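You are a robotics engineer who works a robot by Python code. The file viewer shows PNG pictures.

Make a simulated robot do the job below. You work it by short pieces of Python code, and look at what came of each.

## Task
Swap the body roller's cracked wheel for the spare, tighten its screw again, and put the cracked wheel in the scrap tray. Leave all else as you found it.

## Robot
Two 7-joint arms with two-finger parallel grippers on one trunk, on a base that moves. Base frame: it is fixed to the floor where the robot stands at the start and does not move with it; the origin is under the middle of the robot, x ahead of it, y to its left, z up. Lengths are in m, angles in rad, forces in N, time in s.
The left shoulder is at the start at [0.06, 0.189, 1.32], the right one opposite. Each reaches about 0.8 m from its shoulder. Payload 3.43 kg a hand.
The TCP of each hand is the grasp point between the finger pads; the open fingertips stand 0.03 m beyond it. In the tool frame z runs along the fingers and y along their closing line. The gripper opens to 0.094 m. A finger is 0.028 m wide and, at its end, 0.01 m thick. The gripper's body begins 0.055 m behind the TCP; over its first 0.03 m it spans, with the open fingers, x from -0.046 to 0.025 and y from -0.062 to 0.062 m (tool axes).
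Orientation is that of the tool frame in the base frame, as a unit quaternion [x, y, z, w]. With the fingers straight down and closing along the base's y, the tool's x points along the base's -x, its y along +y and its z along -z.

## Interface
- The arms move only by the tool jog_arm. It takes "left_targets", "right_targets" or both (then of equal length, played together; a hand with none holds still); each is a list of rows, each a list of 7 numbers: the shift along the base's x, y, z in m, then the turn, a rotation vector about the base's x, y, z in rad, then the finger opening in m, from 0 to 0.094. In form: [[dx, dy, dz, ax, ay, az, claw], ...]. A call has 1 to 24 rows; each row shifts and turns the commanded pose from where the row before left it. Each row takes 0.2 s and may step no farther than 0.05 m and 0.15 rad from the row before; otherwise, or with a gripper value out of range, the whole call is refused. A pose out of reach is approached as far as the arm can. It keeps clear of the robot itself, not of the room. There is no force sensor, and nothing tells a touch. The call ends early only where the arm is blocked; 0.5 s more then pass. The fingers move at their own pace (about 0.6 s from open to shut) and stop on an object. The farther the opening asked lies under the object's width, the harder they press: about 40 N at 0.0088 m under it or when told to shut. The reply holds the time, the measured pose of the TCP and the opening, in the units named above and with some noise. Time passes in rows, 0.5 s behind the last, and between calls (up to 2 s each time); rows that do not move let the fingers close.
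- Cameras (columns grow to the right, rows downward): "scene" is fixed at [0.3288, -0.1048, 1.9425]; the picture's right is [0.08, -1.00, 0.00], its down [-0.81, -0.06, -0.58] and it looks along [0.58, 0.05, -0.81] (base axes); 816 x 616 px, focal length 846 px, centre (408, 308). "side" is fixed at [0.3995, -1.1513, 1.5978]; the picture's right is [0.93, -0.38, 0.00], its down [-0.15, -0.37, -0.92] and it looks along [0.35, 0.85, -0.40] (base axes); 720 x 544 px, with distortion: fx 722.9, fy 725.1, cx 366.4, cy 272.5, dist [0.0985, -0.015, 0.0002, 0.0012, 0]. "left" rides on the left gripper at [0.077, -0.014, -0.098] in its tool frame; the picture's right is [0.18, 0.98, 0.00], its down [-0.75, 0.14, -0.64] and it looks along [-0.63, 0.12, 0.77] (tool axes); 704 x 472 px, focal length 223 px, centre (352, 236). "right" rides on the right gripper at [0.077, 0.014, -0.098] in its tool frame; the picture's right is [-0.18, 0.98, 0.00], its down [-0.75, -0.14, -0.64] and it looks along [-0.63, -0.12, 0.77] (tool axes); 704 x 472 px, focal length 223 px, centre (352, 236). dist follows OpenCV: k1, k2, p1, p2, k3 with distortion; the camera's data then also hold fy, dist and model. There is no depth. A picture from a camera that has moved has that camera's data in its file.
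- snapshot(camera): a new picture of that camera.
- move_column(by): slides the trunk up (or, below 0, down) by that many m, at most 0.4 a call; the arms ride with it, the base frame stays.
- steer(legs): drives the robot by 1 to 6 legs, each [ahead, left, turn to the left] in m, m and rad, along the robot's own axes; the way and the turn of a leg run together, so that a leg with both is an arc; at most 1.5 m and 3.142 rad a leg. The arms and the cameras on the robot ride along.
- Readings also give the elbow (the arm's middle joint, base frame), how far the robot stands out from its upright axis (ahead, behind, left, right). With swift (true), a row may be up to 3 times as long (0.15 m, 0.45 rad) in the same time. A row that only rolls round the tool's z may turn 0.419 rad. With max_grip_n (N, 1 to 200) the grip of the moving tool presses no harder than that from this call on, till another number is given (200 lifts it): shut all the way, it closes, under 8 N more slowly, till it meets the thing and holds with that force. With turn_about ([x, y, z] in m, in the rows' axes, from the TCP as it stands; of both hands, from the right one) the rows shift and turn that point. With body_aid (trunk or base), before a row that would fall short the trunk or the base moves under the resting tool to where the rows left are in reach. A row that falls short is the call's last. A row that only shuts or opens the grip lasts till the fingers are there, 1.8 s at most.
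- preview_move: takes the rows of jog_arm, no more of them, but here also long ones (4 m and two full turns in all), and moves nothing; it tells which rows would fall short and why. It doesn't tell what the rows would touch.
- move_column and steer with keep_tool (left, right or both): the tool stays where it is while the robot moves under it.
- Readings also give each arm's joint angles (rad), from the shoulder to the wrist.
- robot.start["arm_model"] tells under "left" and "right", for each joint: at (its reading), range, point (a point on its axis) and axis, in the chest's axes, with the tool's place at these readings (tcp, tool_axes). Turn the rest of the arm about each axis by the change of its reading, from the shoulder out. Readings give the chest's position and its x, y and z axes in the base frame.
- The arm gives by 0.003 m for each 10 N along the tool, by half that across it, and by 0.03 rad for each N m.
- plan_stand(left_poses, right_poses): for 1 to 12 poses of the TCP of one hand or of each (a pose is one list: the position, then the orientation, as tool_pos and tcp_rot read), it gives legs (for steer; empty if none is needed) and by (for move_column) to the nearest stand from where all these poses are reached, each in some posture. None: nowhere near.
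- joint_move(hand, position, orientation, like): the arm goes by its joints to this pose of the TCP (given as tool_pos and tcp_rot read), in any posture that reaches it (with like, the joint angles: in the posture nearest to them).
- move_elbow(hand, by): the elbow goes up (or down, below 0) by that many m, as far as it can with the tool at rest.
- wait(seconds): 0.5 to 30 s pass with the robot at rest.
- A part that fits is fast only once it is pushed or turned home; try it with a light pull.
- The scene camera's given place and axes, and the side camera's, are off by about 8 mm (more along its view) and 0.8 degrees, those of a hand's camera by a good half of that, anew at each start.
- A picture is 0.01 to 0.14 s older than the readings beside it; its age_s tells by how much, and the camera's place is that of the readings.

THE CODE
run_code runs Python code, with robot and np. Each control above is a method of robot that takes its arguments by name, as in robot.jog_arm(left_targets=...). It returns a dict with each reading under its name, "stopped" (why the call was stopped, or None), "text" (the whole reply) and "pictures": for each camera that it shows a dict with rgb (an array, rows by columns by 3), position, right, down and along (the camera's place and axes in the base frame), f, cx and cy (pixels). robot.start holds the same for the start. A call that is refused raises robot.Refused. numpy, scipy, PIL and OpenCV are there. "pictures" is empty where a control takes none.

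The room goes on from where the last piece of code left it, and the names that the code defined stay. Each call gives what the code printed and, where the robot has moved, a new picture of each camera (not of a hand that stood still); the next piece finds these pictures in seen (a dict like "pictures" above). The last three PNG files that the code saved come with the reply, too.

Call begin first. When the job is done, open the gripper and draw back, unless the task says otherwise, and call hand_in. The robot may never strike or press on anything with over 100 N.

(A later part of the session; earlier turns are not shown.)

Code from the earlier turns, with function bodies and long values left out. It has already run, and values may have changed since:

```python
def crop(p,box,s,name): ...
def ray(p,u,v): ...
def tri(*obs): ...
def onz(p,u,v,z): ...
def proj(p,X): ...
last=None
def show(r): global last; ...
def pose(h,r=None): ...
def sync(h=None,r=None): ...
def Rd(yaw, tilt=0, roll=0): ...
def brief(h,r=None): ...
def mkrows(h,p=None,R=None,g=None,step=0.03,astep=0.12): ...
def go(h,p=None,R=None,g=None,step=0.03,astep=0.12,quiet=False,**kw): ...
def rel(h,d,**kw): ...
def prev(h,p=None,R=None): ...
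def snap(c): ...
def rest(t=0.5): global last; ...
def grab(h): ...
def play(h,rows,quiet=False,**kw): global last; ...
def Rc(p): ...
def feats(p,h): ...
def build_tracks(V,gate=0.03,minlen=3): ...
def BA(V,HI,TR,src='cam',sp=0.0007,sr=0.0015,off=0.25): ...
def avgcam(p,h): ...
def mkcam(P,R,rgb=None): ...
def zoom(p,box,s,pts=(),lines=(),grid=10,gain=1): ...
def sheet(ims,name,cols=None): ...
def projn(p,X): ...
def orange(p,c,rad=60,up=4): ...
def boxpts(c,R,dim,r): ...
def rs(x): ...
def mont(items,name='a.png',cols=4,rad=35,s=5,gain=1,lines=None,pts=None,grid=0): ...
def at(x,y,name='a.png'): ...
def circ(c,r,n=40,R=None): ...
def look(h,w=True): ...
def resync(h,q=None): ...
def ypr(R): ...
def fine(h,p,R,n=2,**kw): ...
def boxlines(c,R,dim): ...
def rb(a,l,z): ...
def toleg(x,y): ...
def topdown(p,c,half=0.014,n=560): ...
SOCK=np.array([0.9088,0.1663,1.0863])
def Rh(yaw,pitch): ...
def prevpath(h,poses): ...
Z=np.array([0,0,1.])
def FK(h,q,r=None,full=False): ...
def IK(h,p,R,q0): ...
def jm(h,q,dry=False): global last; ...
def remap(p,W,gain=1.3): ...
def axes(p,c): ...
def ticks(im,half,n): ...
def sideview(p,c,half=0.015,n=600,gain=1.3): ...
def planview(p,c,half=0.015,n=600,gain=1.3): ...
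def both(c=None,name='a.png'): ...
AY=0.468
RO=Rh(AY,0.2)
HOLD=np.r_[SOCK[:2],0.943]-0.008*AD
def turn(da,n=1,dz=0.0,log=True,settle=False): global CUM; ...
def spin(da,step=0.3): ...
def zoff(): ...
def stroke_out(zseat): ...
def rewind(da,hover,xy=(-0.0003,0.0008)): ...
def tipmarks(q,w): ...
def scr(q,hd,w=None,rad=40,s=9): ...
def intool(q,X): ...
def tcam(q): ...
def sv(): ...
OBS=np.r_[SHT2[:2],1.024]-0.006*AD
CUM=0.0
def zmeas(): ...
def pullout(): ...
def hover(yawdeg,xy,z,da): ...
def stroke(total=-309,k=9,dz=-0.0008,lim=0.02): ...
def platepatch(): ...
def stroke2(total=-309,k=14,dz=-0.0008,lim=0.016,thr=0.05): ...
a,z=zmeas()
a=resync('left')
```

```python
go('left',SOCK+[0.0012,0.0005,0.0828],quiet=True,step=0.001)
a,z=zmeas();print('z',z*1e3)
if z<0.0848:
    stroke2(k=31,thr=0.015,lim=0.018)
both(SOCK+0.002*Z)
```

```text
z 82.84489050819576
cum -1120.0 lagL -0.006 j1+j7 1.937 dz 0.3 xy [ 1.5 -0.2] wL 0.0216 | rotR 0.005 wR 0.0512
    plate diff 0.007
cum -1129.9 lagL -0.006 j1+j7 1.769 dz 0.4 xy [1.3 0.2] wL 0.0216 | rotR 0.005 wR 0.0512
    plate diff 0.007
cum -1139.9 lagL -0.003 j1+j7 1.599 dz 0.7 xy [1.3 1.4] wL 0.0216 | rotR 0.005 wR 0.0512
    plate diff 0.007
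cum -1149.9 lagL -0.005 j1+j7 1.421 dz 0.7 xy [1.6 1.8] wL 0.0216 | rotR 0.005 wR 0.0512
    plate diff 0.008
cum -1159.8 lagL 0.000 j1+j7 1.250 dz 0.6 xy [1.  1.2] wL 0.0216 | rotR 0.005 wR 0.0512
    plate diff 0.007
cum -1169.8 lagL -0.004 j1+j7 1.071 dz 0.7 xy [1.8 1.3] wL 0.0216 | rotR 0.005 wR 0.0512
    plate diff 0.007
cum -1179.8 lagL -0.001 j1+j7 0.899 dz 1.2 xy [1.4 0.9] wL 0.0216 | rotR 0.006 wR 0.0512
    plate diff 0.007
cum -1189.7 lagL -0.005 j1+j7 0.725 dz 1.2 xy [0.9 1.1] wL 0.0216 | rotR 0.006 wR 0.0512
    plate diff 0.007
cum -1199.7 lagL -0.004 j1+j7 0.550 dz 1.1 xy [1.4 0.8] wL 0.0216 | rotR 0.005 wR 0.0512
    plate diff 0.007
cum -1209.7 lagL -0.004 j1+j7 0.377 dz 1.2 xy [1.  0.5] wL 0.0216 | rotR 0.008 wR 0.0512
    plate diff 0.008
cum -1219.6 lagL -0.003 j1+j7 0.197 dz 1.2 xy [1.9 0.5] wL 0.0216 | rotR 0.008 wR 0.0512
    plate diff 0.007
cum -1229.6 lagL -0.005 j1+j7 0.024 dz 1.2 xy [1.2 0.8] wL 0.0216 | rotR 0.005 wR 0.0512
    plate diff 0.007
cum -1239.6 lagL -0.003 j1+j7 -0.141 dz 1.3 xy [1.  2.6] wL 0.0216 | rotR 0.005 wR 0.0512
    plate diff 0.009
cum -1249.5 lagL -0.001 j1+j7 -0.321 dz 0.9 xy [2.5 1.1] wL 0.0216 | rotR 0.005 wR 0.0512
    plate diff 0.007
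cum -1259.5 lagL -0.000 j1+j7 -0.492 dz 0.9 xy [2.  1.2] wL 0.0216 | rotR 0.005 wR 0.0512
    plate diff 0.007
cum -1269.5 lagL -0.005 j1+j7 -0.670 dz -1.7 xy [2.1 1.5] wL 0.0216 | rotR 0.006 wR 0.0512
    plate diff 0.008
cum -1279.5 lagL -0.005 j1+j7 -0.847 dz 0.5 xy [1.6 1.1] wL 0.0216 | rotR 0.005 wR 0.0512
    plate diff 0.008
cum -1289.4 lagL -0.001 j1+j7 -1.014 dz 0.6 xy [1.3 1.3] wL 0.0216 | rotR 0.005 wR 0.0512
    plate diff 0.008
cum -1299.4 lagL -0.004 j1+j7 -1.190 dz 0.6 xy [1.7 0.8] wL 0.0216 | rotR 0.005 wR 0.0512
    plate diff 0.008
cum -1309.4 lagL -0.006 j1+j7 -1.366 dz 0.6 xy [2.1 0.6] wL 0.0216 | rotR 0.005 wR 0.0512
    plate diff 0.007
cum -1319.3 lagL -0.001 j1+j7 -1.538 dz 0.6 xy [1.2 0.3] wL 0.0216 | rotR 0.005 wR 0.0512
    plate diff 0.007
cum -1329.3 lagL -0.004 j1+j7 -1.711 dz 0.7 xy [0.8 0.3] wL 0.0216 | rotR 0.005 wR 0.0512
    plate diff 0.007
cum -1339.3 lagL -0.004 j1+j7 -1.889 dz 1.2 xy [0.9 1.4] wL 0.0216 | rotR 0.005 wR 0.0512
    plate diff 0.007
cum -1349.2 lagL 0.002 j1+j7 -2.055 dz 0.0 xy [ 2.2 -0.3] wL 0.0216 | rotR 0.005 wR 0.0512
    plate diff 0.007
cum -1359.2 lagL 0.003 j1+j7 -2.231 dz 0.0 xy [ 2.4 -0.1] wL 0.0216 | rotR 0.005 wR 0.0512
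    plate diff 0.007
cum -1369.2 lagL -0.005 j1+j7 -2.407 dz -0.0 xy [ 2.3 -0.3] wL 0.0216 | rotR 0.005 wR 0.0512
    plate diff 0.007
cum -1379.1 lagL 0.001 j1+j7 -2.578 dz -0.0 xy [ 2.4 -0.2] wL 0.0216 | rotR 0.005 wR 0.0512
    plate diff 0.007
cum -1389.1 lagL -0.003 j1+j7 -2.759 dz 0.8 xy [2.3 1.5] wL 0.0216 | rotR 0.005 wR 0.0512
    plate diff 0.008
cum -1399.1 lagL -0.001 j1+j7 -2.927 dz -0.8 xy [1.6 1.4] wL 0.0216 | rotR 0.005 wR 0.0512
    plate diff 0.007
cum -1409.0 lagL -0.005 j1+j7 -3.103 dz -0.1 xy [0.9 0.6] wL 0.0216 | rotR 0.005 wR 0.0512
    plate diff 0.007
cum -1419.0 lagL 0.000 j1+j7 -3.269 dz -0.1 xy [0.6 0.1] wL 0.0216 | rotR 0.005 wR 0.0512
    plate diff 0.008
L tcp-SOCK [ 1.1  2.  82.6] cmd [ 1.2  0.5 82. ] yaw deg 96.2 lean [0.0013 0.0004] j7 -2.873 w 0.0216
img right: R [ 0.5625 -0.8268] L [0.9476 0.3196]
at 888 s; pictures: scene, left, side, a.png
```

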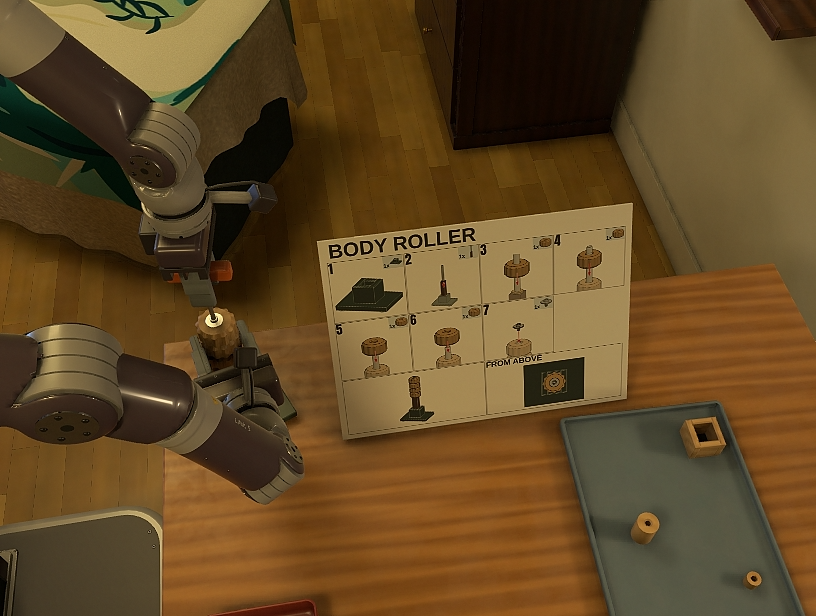

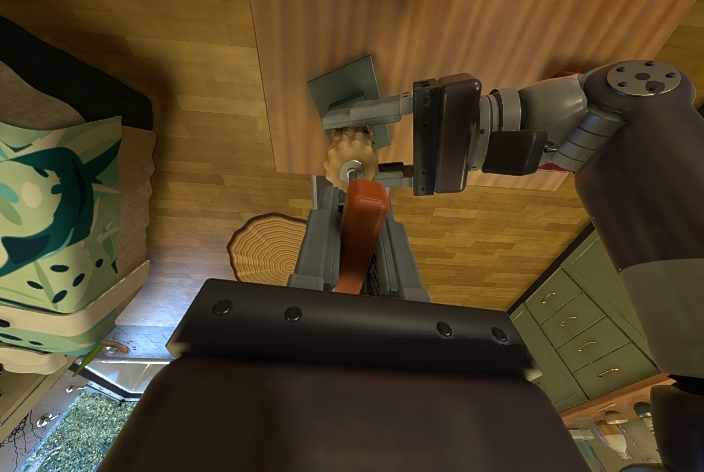

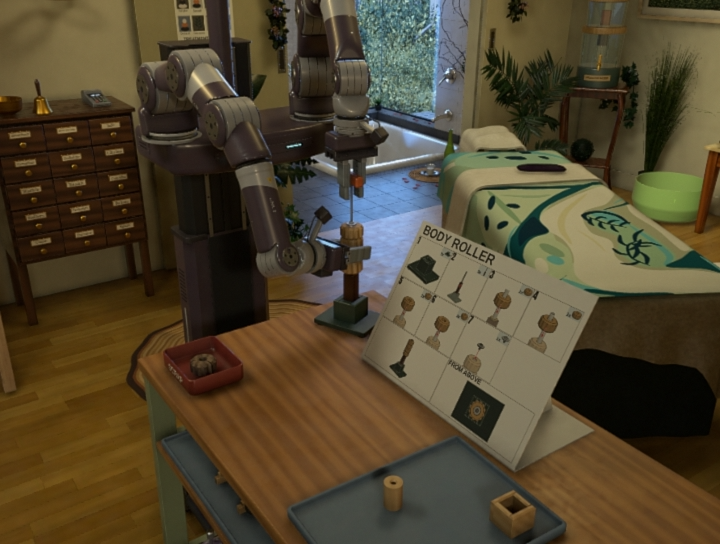

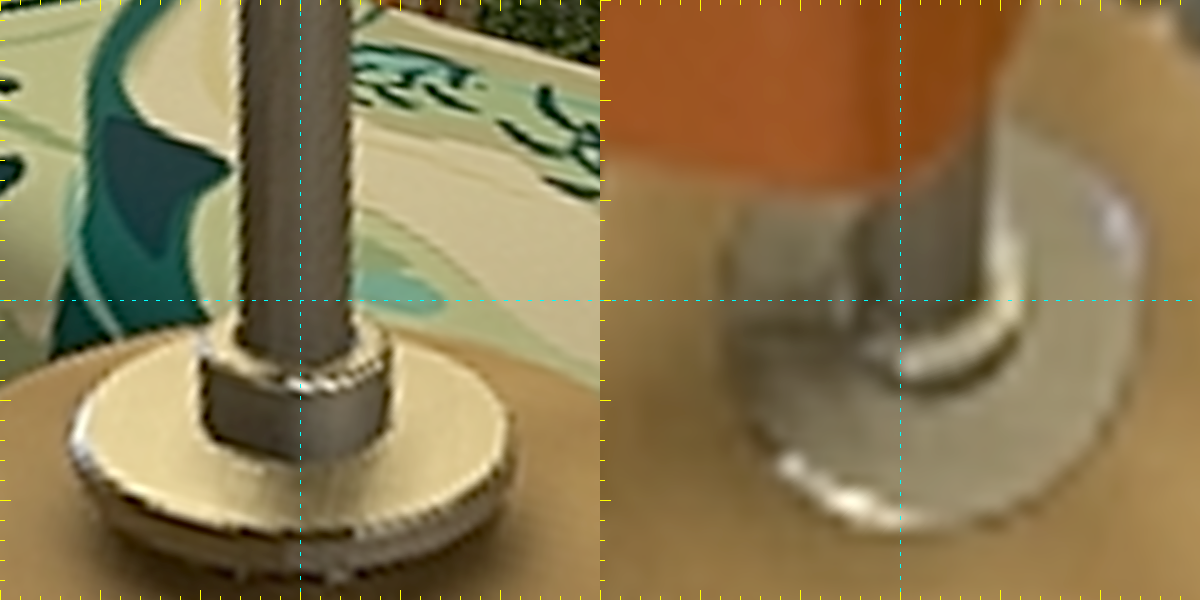

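```python
pullout()
a,z=zmeas();print('z after pullout',z*1e3)
hover(45,(0.0012,0.0005),0.0865,300)
both(SOCK+0.002*Z)
```

```text
z after pullout 93.82788065957737
L tcp-SOCK [ 0.4  1.1 88.6] cmd [ 1.2  0.5 86.5] yaw deg 45.2 lean [ 0.002  -0.0032] j7 2.525 w 0.0216
img right: R [ 0.5648 -0.8252] L [ 0.8298 -0.5581]
at 897 s; pictures: scene, left, side, a.png
```

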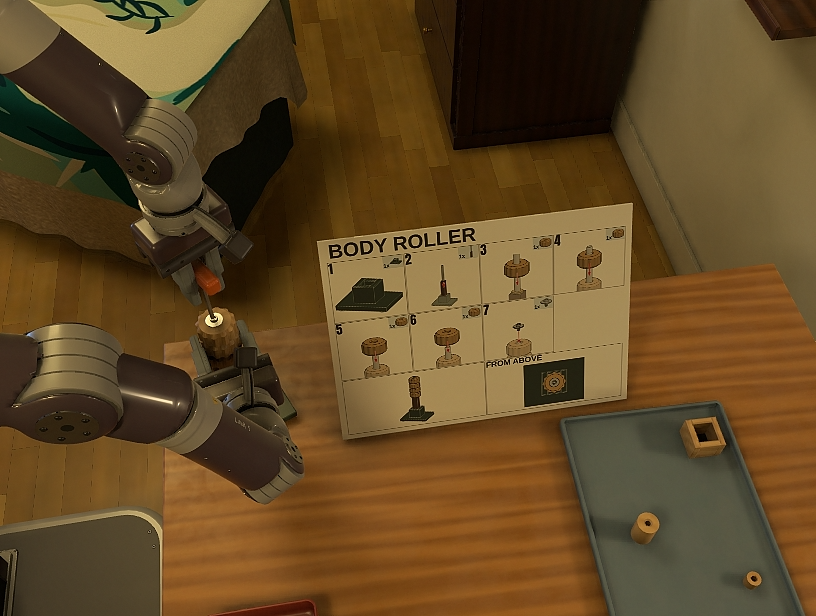

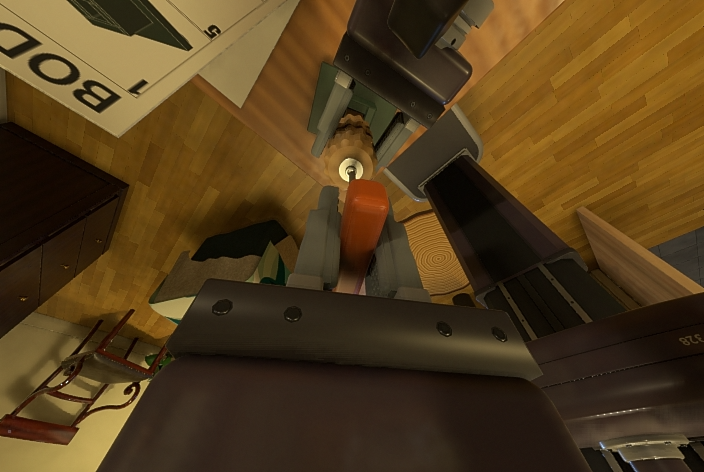

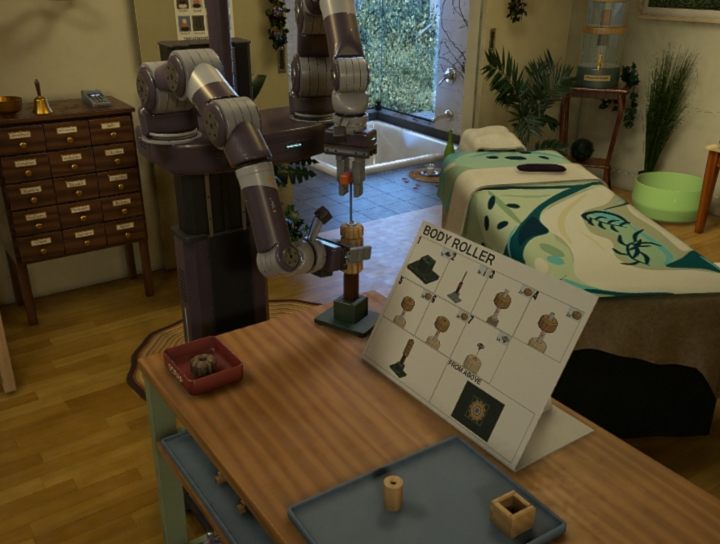

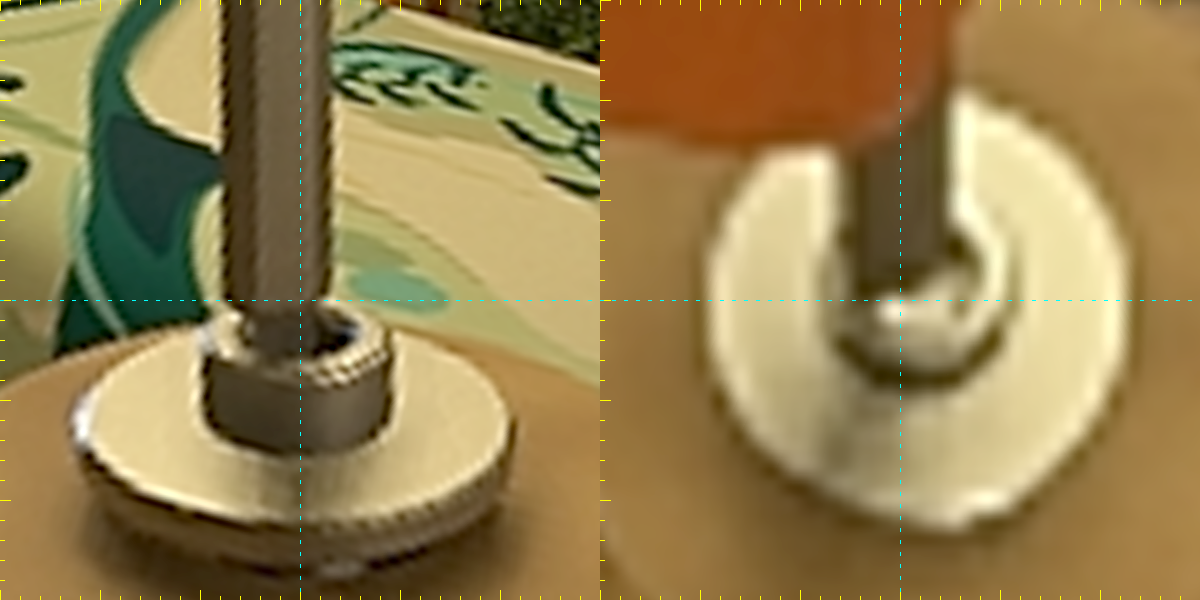

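```python
go('left',SOCK+[0.0018,-0.0001,0.0853],quiet=True,step=0.001)
both(SOCK+0.002*Z)
```

```text
L tcp-SOCK [ 1.3  1.2 85.7] cmd [ 1.8 -0.1 85.3] yaw deg 45.1 lean [ 0.0023 -0.0034] j7 2.522 w 0.0216
img right: R [ 0.5648 -0.8252] L [ 0.8337 -0.5522]
at 899 s; pictures: scene, side, a.png
```

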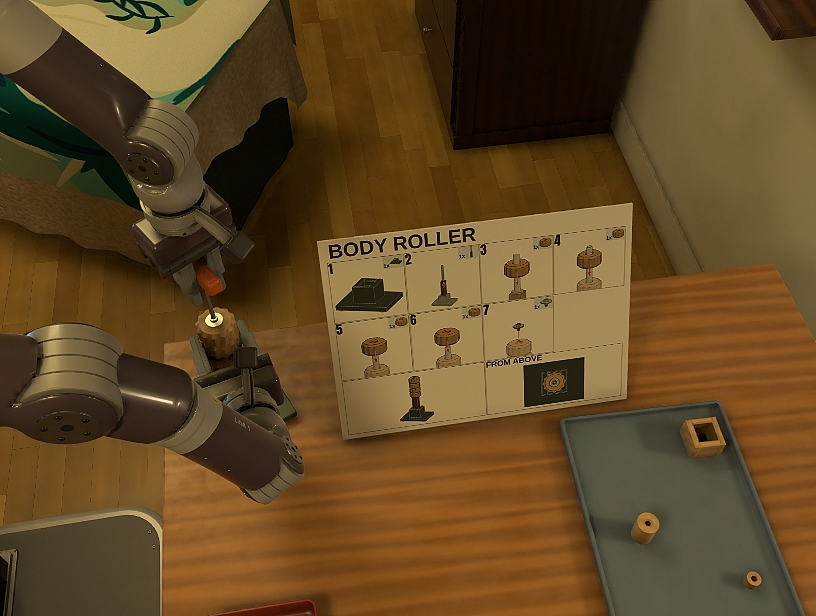

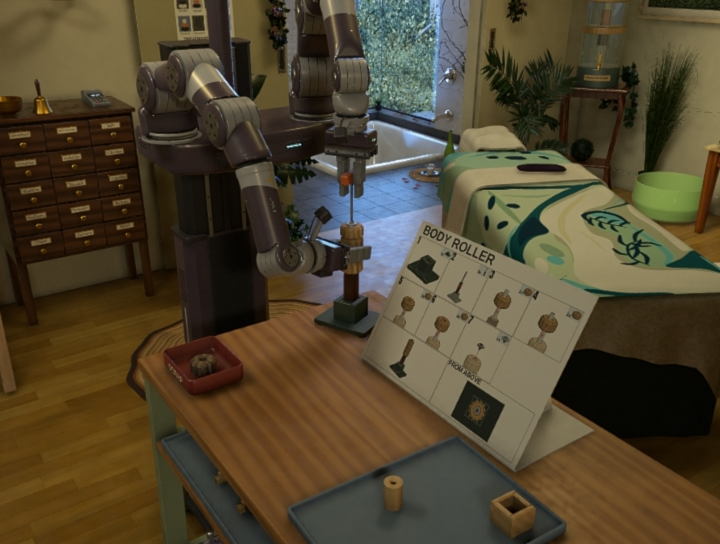

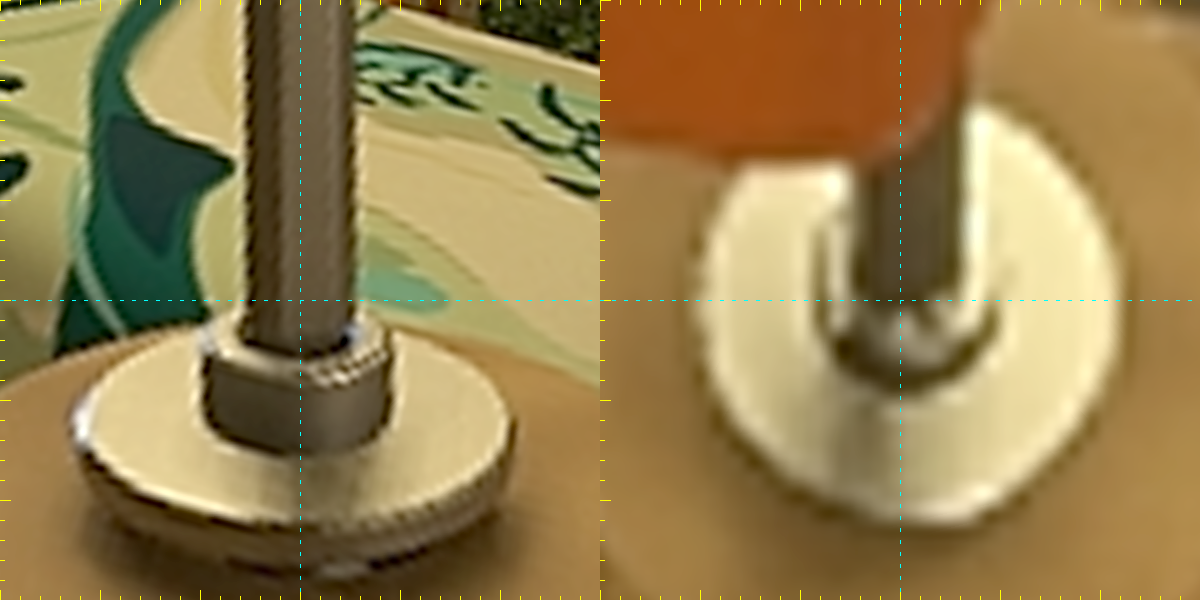

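```python
go('left',SOCK+[0.0015,0.0000,0.0815],quiet=True,step=0.001)
a,z=zmeas();print('z',z*1e3)
if z<0.0840:
    stroke2(k=31,thr=0.015,lim=0.018)
both(SOCK+0.002*Z)
```

```text
z 82.39338250558959
cum -1420.0 lagL 0.006 j1+j7 1.953 dz 0.8 xy [0.8 0.7] wL 0.0216 | rotR 0.006 wR 0.0509
    plate diff 0.007
cum -1429.9 lagL 0.012 j1+j7 1.786 dz 0.9 xy [0.8 0.9] wL 0.0216 | rotR 0.006 wR 0.0509
    plate diff 0.008
cum -1439.9 lagL 0.007 j1+j7 1.611 dz 0.8 xy [0.2 0.4] wL 0.0216 | rotR 0.005 wR 0.0509
    plate diff 0.007
cum -1449.9 lagL 0.009 j1+j7 1.429 dz 1.5 xy [-0.2  1. ] wL 0.0216 | rotR 0.005 wR 0.0509
    plate diff 0.007
cum -1459.8 lagL 0.008 j1+j7 1.261 dz 1.4 xy [-0.4  1.1] wL 0.0216 | rotR 0.006 wR 0.0509
    plate diff 0.008
cum -1469.8 lagL 0.010 j1+j7 1.082 dz 1.6 xy [0.5 0.8] wL 0.0216 | rotR 0.005 wR 0.0509
    plate diff 0.007
cum -1479.8 lagL 0.007 j1+j7 0.912 dz 2.5 xy [-0.6  0.4] wL 0.0216 | rotR 0.010 wR 0.0509
    plate diff 0.007
cum -1489.7 lagL 0.003 j1+j7 0.735 dz 2.6 xy [-0.1  0.2] wL 0.0216 | rotR 0.005 wR 0.0509
    plate diff 0.007
cum -1499.7 lagL 0.012 j1+j7 0.562 dz -0.2 xy [1.1 0.3] wL 0.0216 | rotR 0.005 wR 0.0509
    plate diff 0.007
cum -1509.7 lagL 0.009 j1+j7 0.389 dz -0.1 xy [0.7 0.4] wL 0.0216 | rotR 0.008 wR 0.0509
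    plate diff 0.007
cum -1519.6 lagL 0.008 j1+j7 0.215 dz -0.2 xy [0.9 0.3] wL 0.0216 | rotR 0.005 wR 0.0509
    plate diff 0.008
cum -1529.6 lagL 0.008 j1+j7 0.040 dz -0.1 xy [0.8 0.2] wL 0.0216 | rotR 0.007 wR 0.0509
    plate diff 0.007
cum -1539.6 lagL 0.010 j1+j7 -0.131 dz 0.5 xy [-0.4  0.7] wL 0.0216 | rotR 0.007 wR 0.0509
    plate diff 0.008
cum -1549.5 lagL 0.007 j1+j7 -0.309 dz 0.6 xy [-0.6  1.2] wL 0.0216 | rotR 0.010 wR 0.0509
    plate diff 0.009
cum -1559.5 lagL 0.010 j1+j7 -0.481 dz 0.6 xy [-0.2  0.4] wL 0.0216 | rotR 0.005 wR 0.0509
    plate diff 0.008
cum -1569.5 lagL 0.007 j1+j7 -0.658 dz 0.6 xy [-0.1  0.4] wL 0.0216 | rotR 0.005 wR 0.0509
    plate diff 0.007
cum -1579.5 lagL 0.007 j1+j7 -0.829 dz 0.5 xy [-0.2  0.6] wL 0.0216 | rotR 0.006 wR 0.0509
    plate diff 0.008
cum -1589.4 lagL 0.006 j1+j7 -1.000 dz 0.6 xy [-0.5  0.3] wL 0.0216 | rotR 0.005 wR 0.0509
    plate diff 0.007
cum -1599.4 lagL 0.013 j1+j7 -1.168 dz 0.6 xy [-0.4  0.3] wL 0.0216 | rotR 0.005 wR 0.0509
    plate diff 0.007
cum -1609.4 lagL 0.008 j1+j7 -1.352 dz 1.6 xy [1.  1.3] wL 0.0216 | rotR 0.005 wR 0.0509
    plate diff 0.008
cum -1619.3 lagL 0.011 j1+j7 -1.515 dz 1.5 xy [0.7 1.8] wL 0.0216 | rotR 0.005 wR 0.0509
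    plate diff 0.007
cum -1629.3 lagL 0.008 j1+j7 -1.691 dz 2.2 xy [-0.2  0.2] wL 0.0216 | rotR 0.005 wR 0.0509
    plate diff 0.007
cum -1639.3 lagL 0.012 j1+j7 -1.866 dz 2.2 xy [-0.2 -0.3] wL 0.0216 | rotR 0.005 wR 0.0509
    plate diff 0.008
cum -1649.2 lagL 0.010 j1+j7 -2.042 dz 2.2 xy [-0.7  0. ] wL 0.0216 | rotR 0.008 wR 0.0509
    plate diff 0.007
cum -1659.2 lagL 0.011 j1+j7 -2.215 dz 2.1 xy [-0.3  0.7] wL 0.0216 | rotR 0.008 wR 0.0509
    plate diff 0.007
cum -1669.2 lagL 0.016 j1+j7 -2.382 dz 2.2 xy [-0.6  0.4] wL 0.0216 | rotR 0.008 wR 0.0509
    plate diff 0.009
cum -1679.1 lagL 0.018 j1+j7 -2.557 dz 2.2 xy [-0.3  0.6] wL 0.0216 | rotR 0.010 wR 0.0509
    plate diff 0.007
limit
L tcp-SOCK [ 0.6  1.4 82.6] cmd [ 1.5  0.  80.8] yaw deg 136.9 lean [ 0.0015 -0.0008] j7 -2.162 w 0.0216
img right: R [ 0.5535 -0.8328] L [0.5109 0.8596]
at 922 s; pictures: scene, left, side, a.png
```

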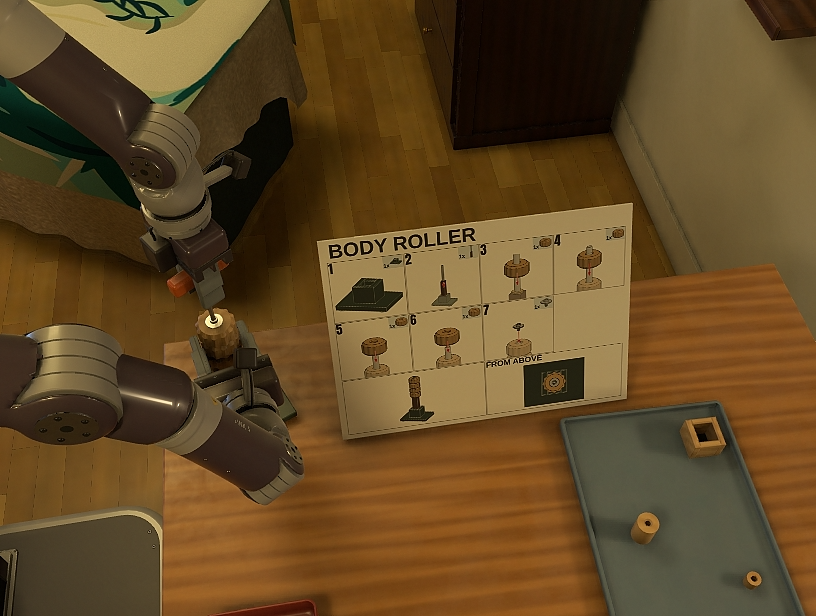

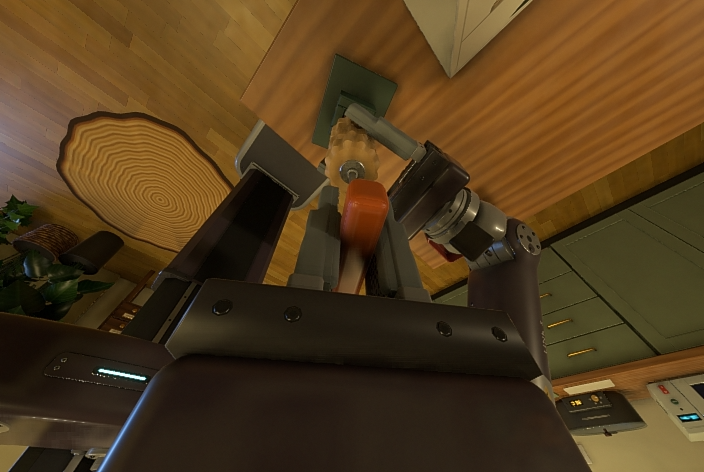

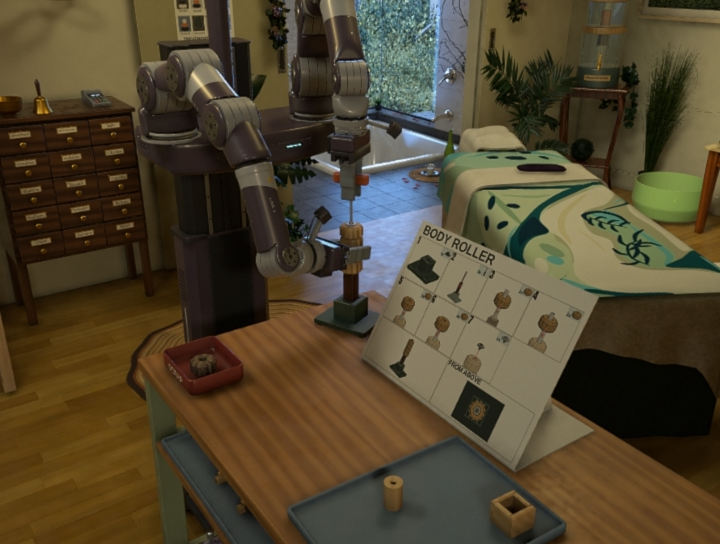

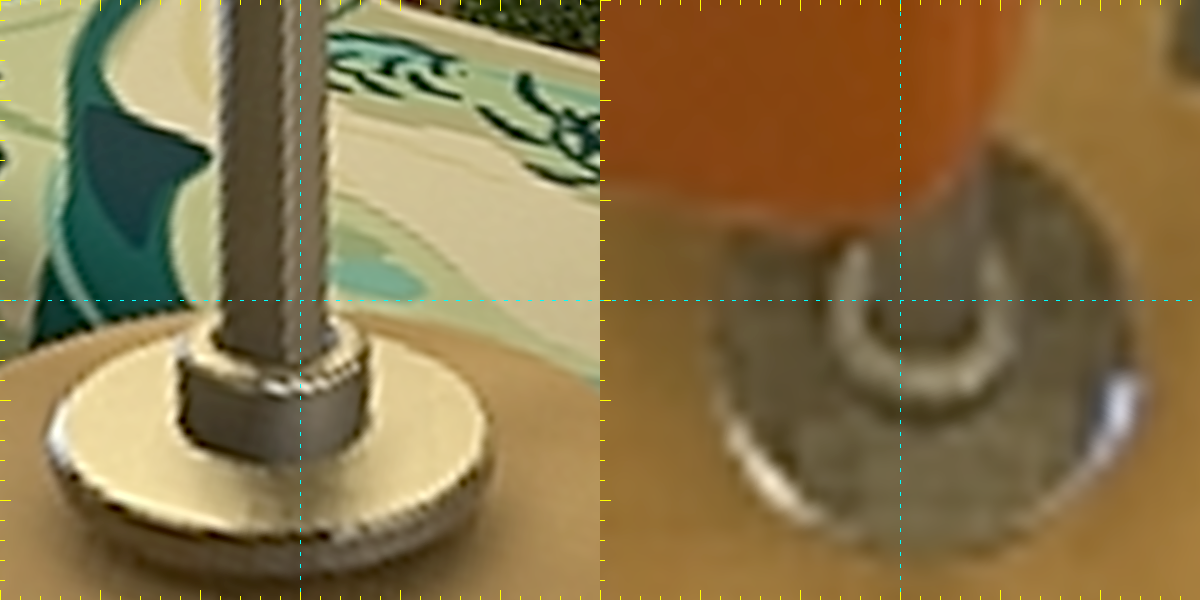

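```python
CUM_CONTACT=CUM
pullout()
a,z=zmeas();print('z after pullout',z*1e3,'yaw',np.degrees(ypr(a['tR'])[0]))
hover(25.5,(0.0014,0.0002),0.086,240)
both(SOCK+0.002*Z)
```

```text
z after pullout 92.9610031870094 yaw 145.07864330507573
L tcp-SOCK [ 2.3  0.7 87.9] cmd [ 1.4  0.2 86. ] yaw deg 25.7 lean [-0.0006 -0.0037] j7 2.176 w 0.0216
img right: R [ 0.5615 -0.8275] L [ 0.6083 -0.7937]
at 930 s; pictures: scene, left, side, a.png
```

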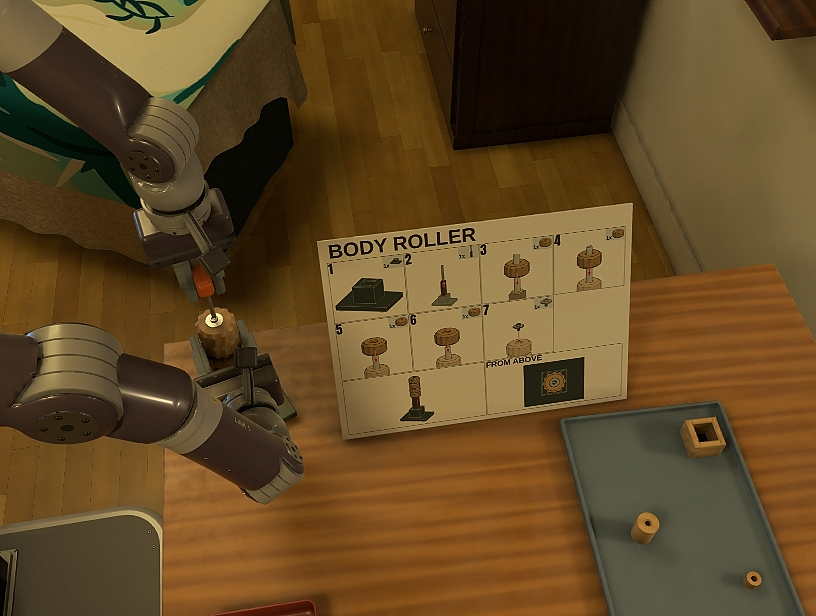

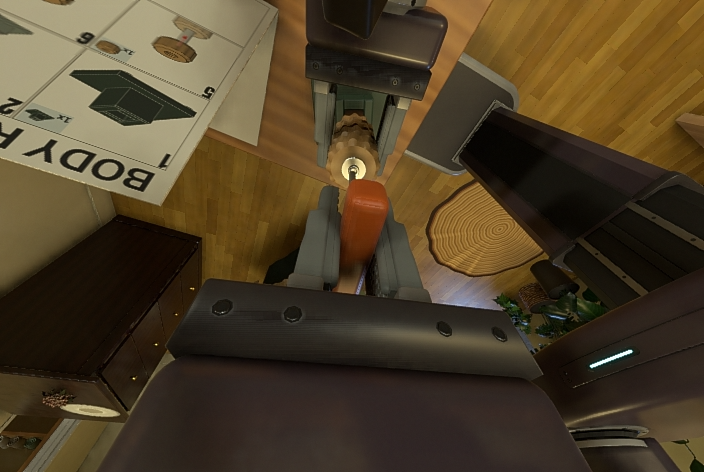

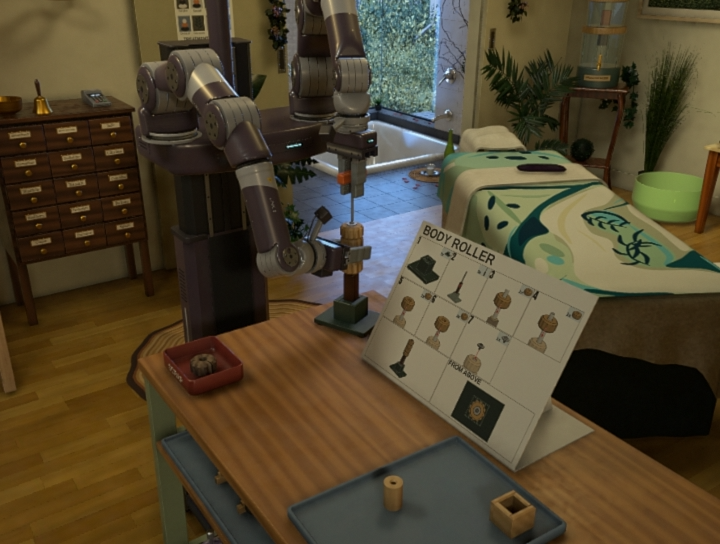

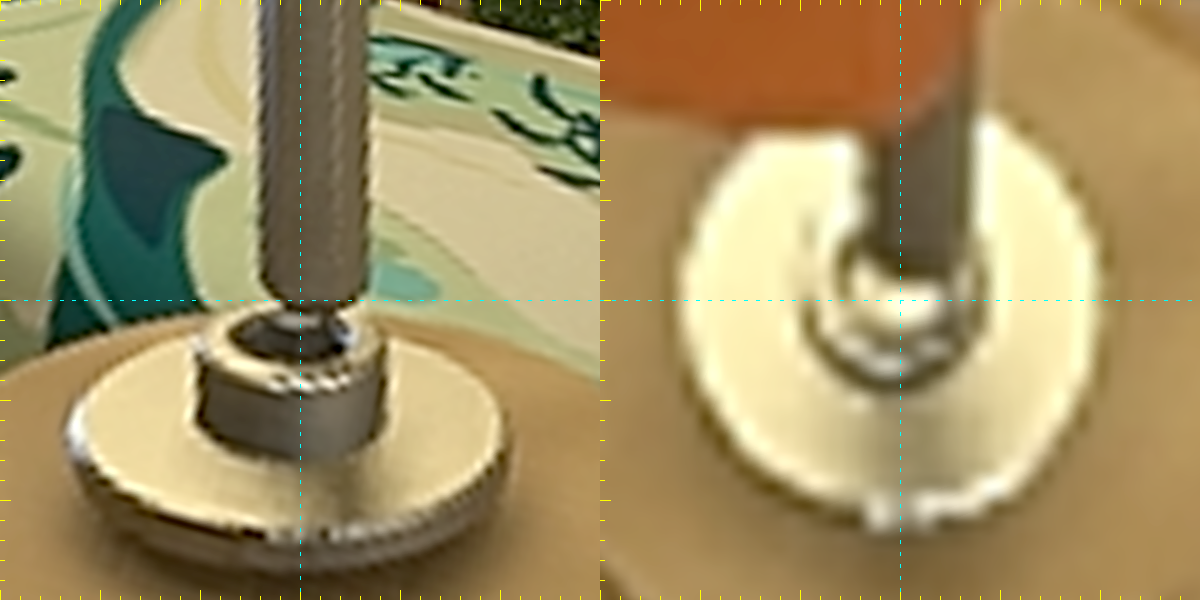

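```python
go('left',SOCK+[0.0006,0.0007,0.0845],quiet=True,step=0.001)
both(SOCK+0.002*Z)
```

```text
L tcp-SOCK [ 2.2  1.4 85.2] cmd [ 0.6  0.7 84.5] yaw deg 25.7 lean [-0.0007 -0.0036] j7 2.178 w 0.0216
img right: R [ 0.5615 -0.8275] L [ 0.6017 -0.7987]
at 931 s; pictures: scene, side, a.png
```

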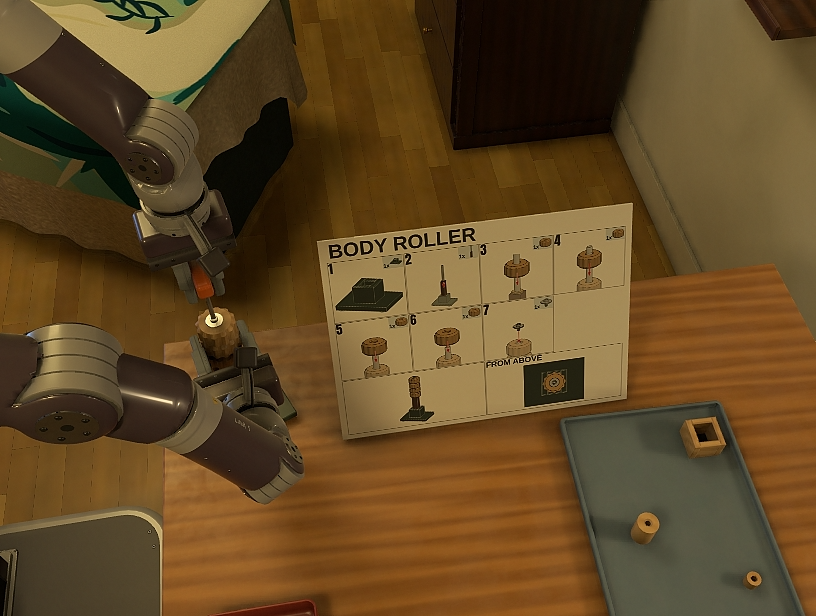

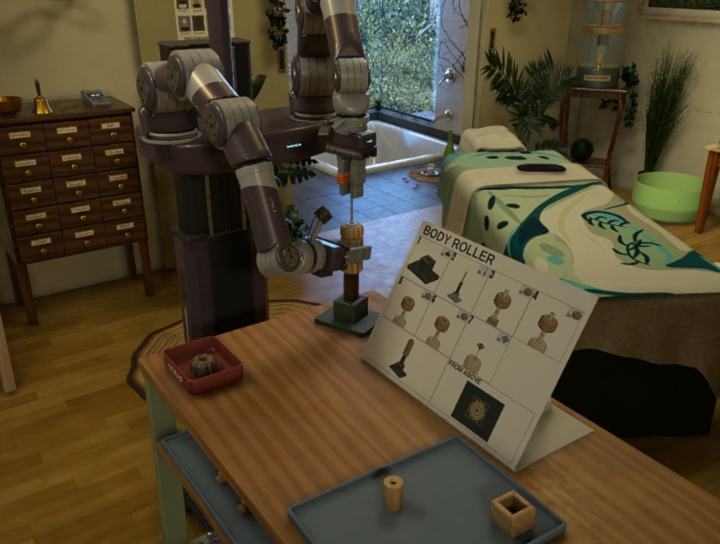

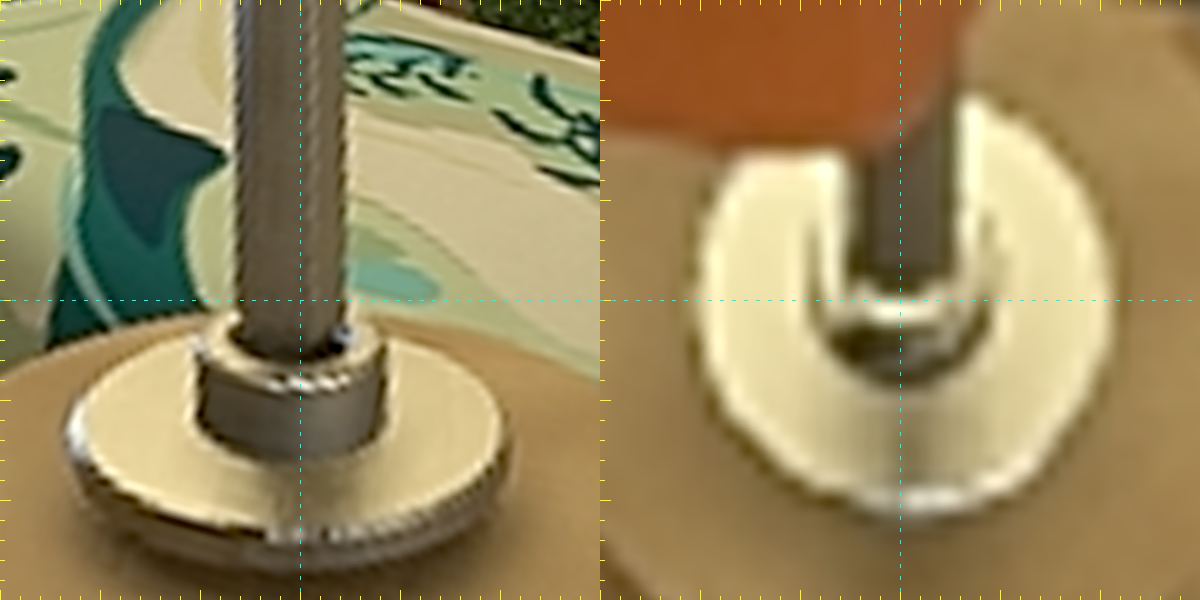

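```python
go('left',SOCK+[0.0004,0.0005,0.0808],quiet=True,step=0.001)
both(SOCK+0.002*Z)
```

```text
L tcp-SOCK [ 1.   1.3 81.9] cmd [ 0.4  0.5 80.8] yaw deg 25.7 lean [ 0.0017 -0.0031] j7 2.183 w 0.0216
img right: R [ 0.5589 -0.8292] L [ 0.5947 -0.8039]
at 933 s; pictures: scene, left, side, a.png
```

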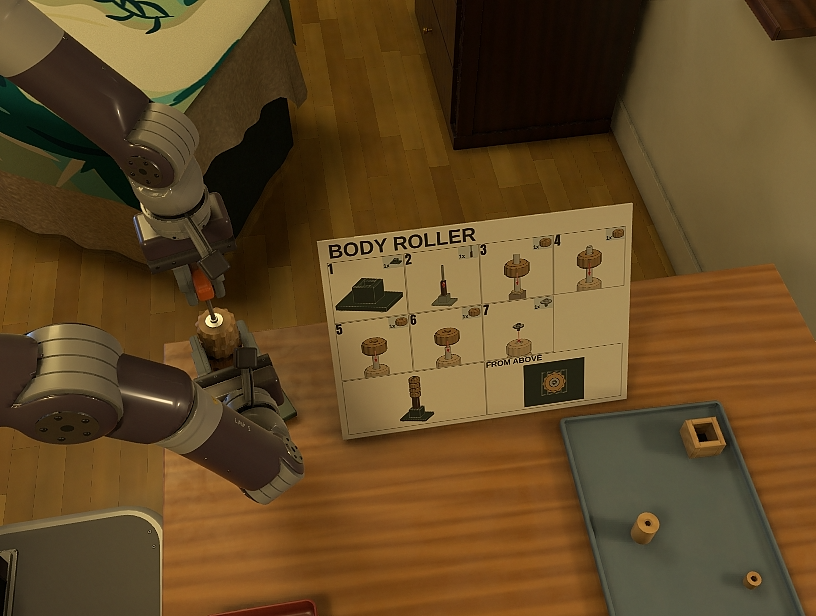

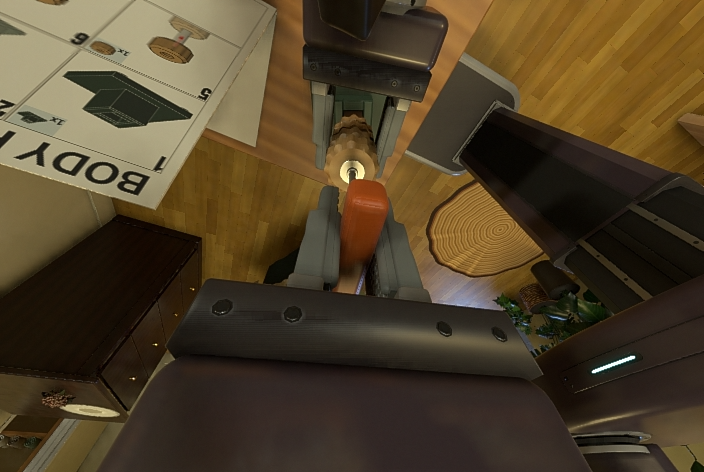

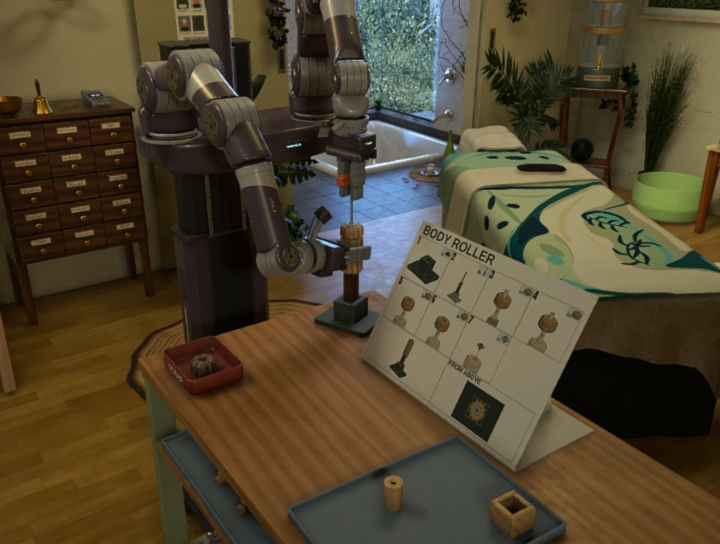

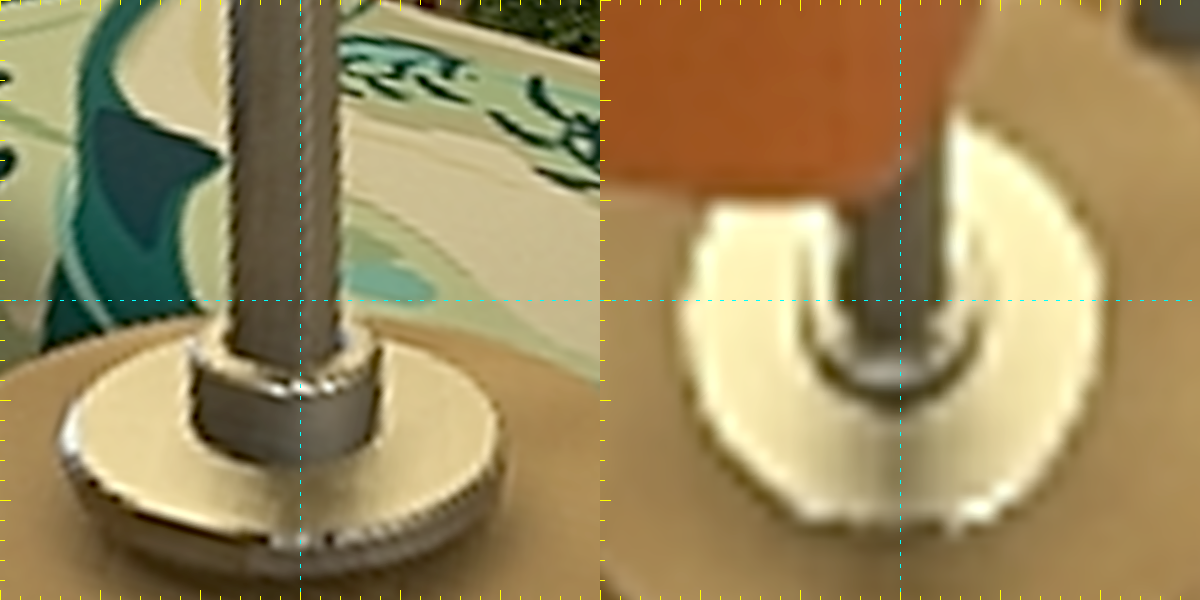

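```python
go('right',g=0.08,max_grip_n=200,quiet=True);rest(0.6)
b=resync('right');print(b['tp'],OBS,HOLD)
go('right',HOLD,RO,step=0.012)
b=look('right');a=look('left',False)
print(np.round((a['tp']-SOCK)*1e3,1),last['right_joint angles'])
```

```text
[0.9024 0.1645 1.0256] [0.9031 0.164  1.024 ] [0.9017 0.1627 0.943 ]
right t 936.3 p [0.9034 0.1622 0.9435] err mm [ 1.7 -0.5  0.5] rot err [ 0.003 -0.003 -0.005] w 0.0802 j [-0.023, 1.658, 0.367, 0.623, -1.845, -1.494, -2.656] 
[ 0.7  1.5 82.6] [-0.023, 1.655, 0.368, 0.625, -1.845, -1.492, -2.658]
at 937 s; pictures: scene, right, side
```

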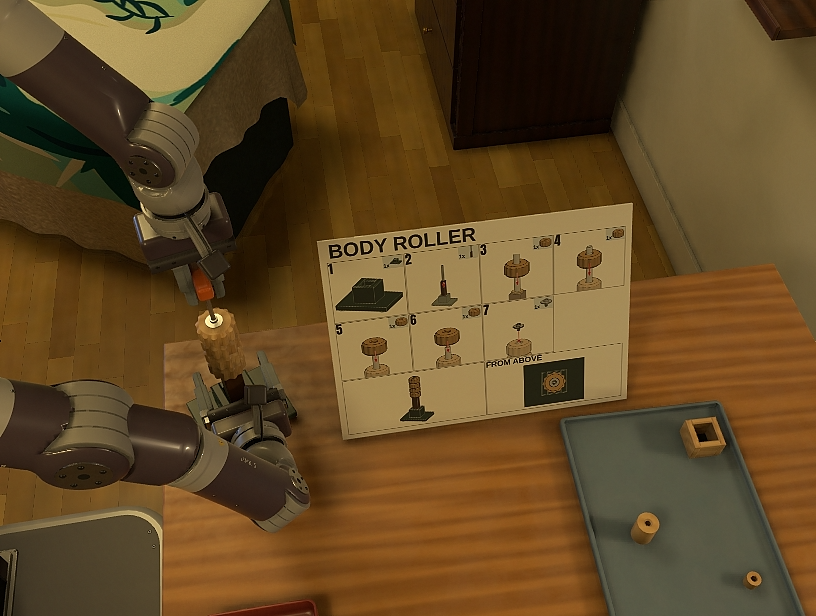

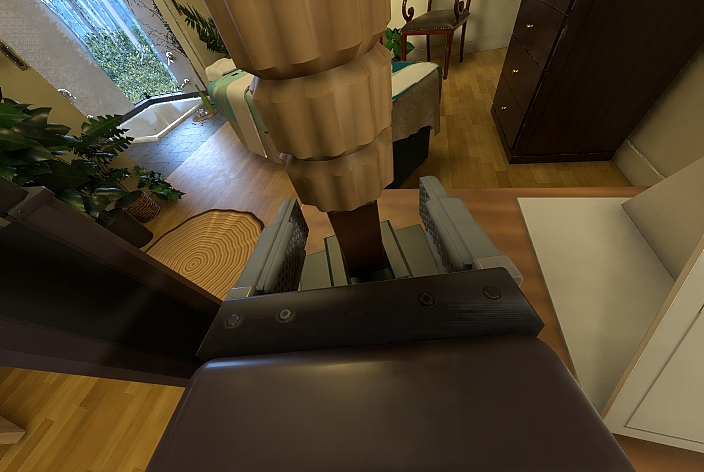

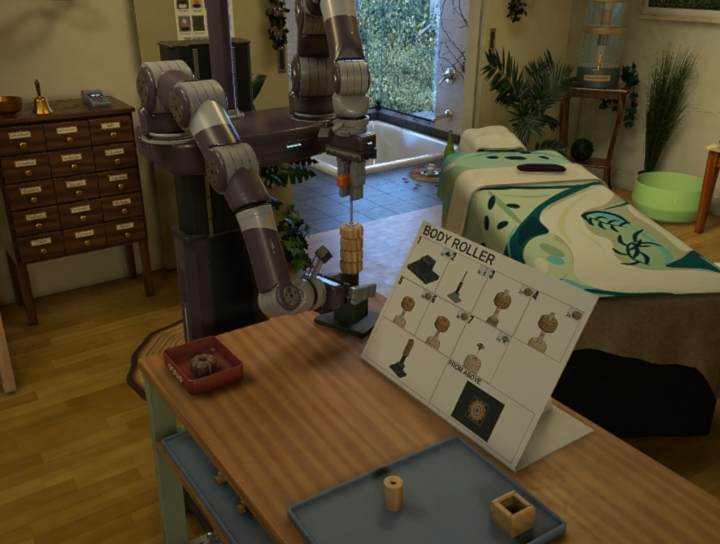

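```python
def holdpose(y,c=None):
    c=SOCK[:2] if c is None else c
    return np.r_[c,0.943]-0.008*np.array([np.cos(y),np.sin(y),0]),Rh(y,0.2)
prevpath('right',[holdpose(AY+0.165)])
b=look('right',False)
ims=[topdown(b,np.r_[SOCK[:2],z],half=0.07,n=600) for z in (0.864,0.90)]
sheet(ims,'a.png')
```

```text
every row is in reach
at 937 s; pictures: scene, side, a.png
```

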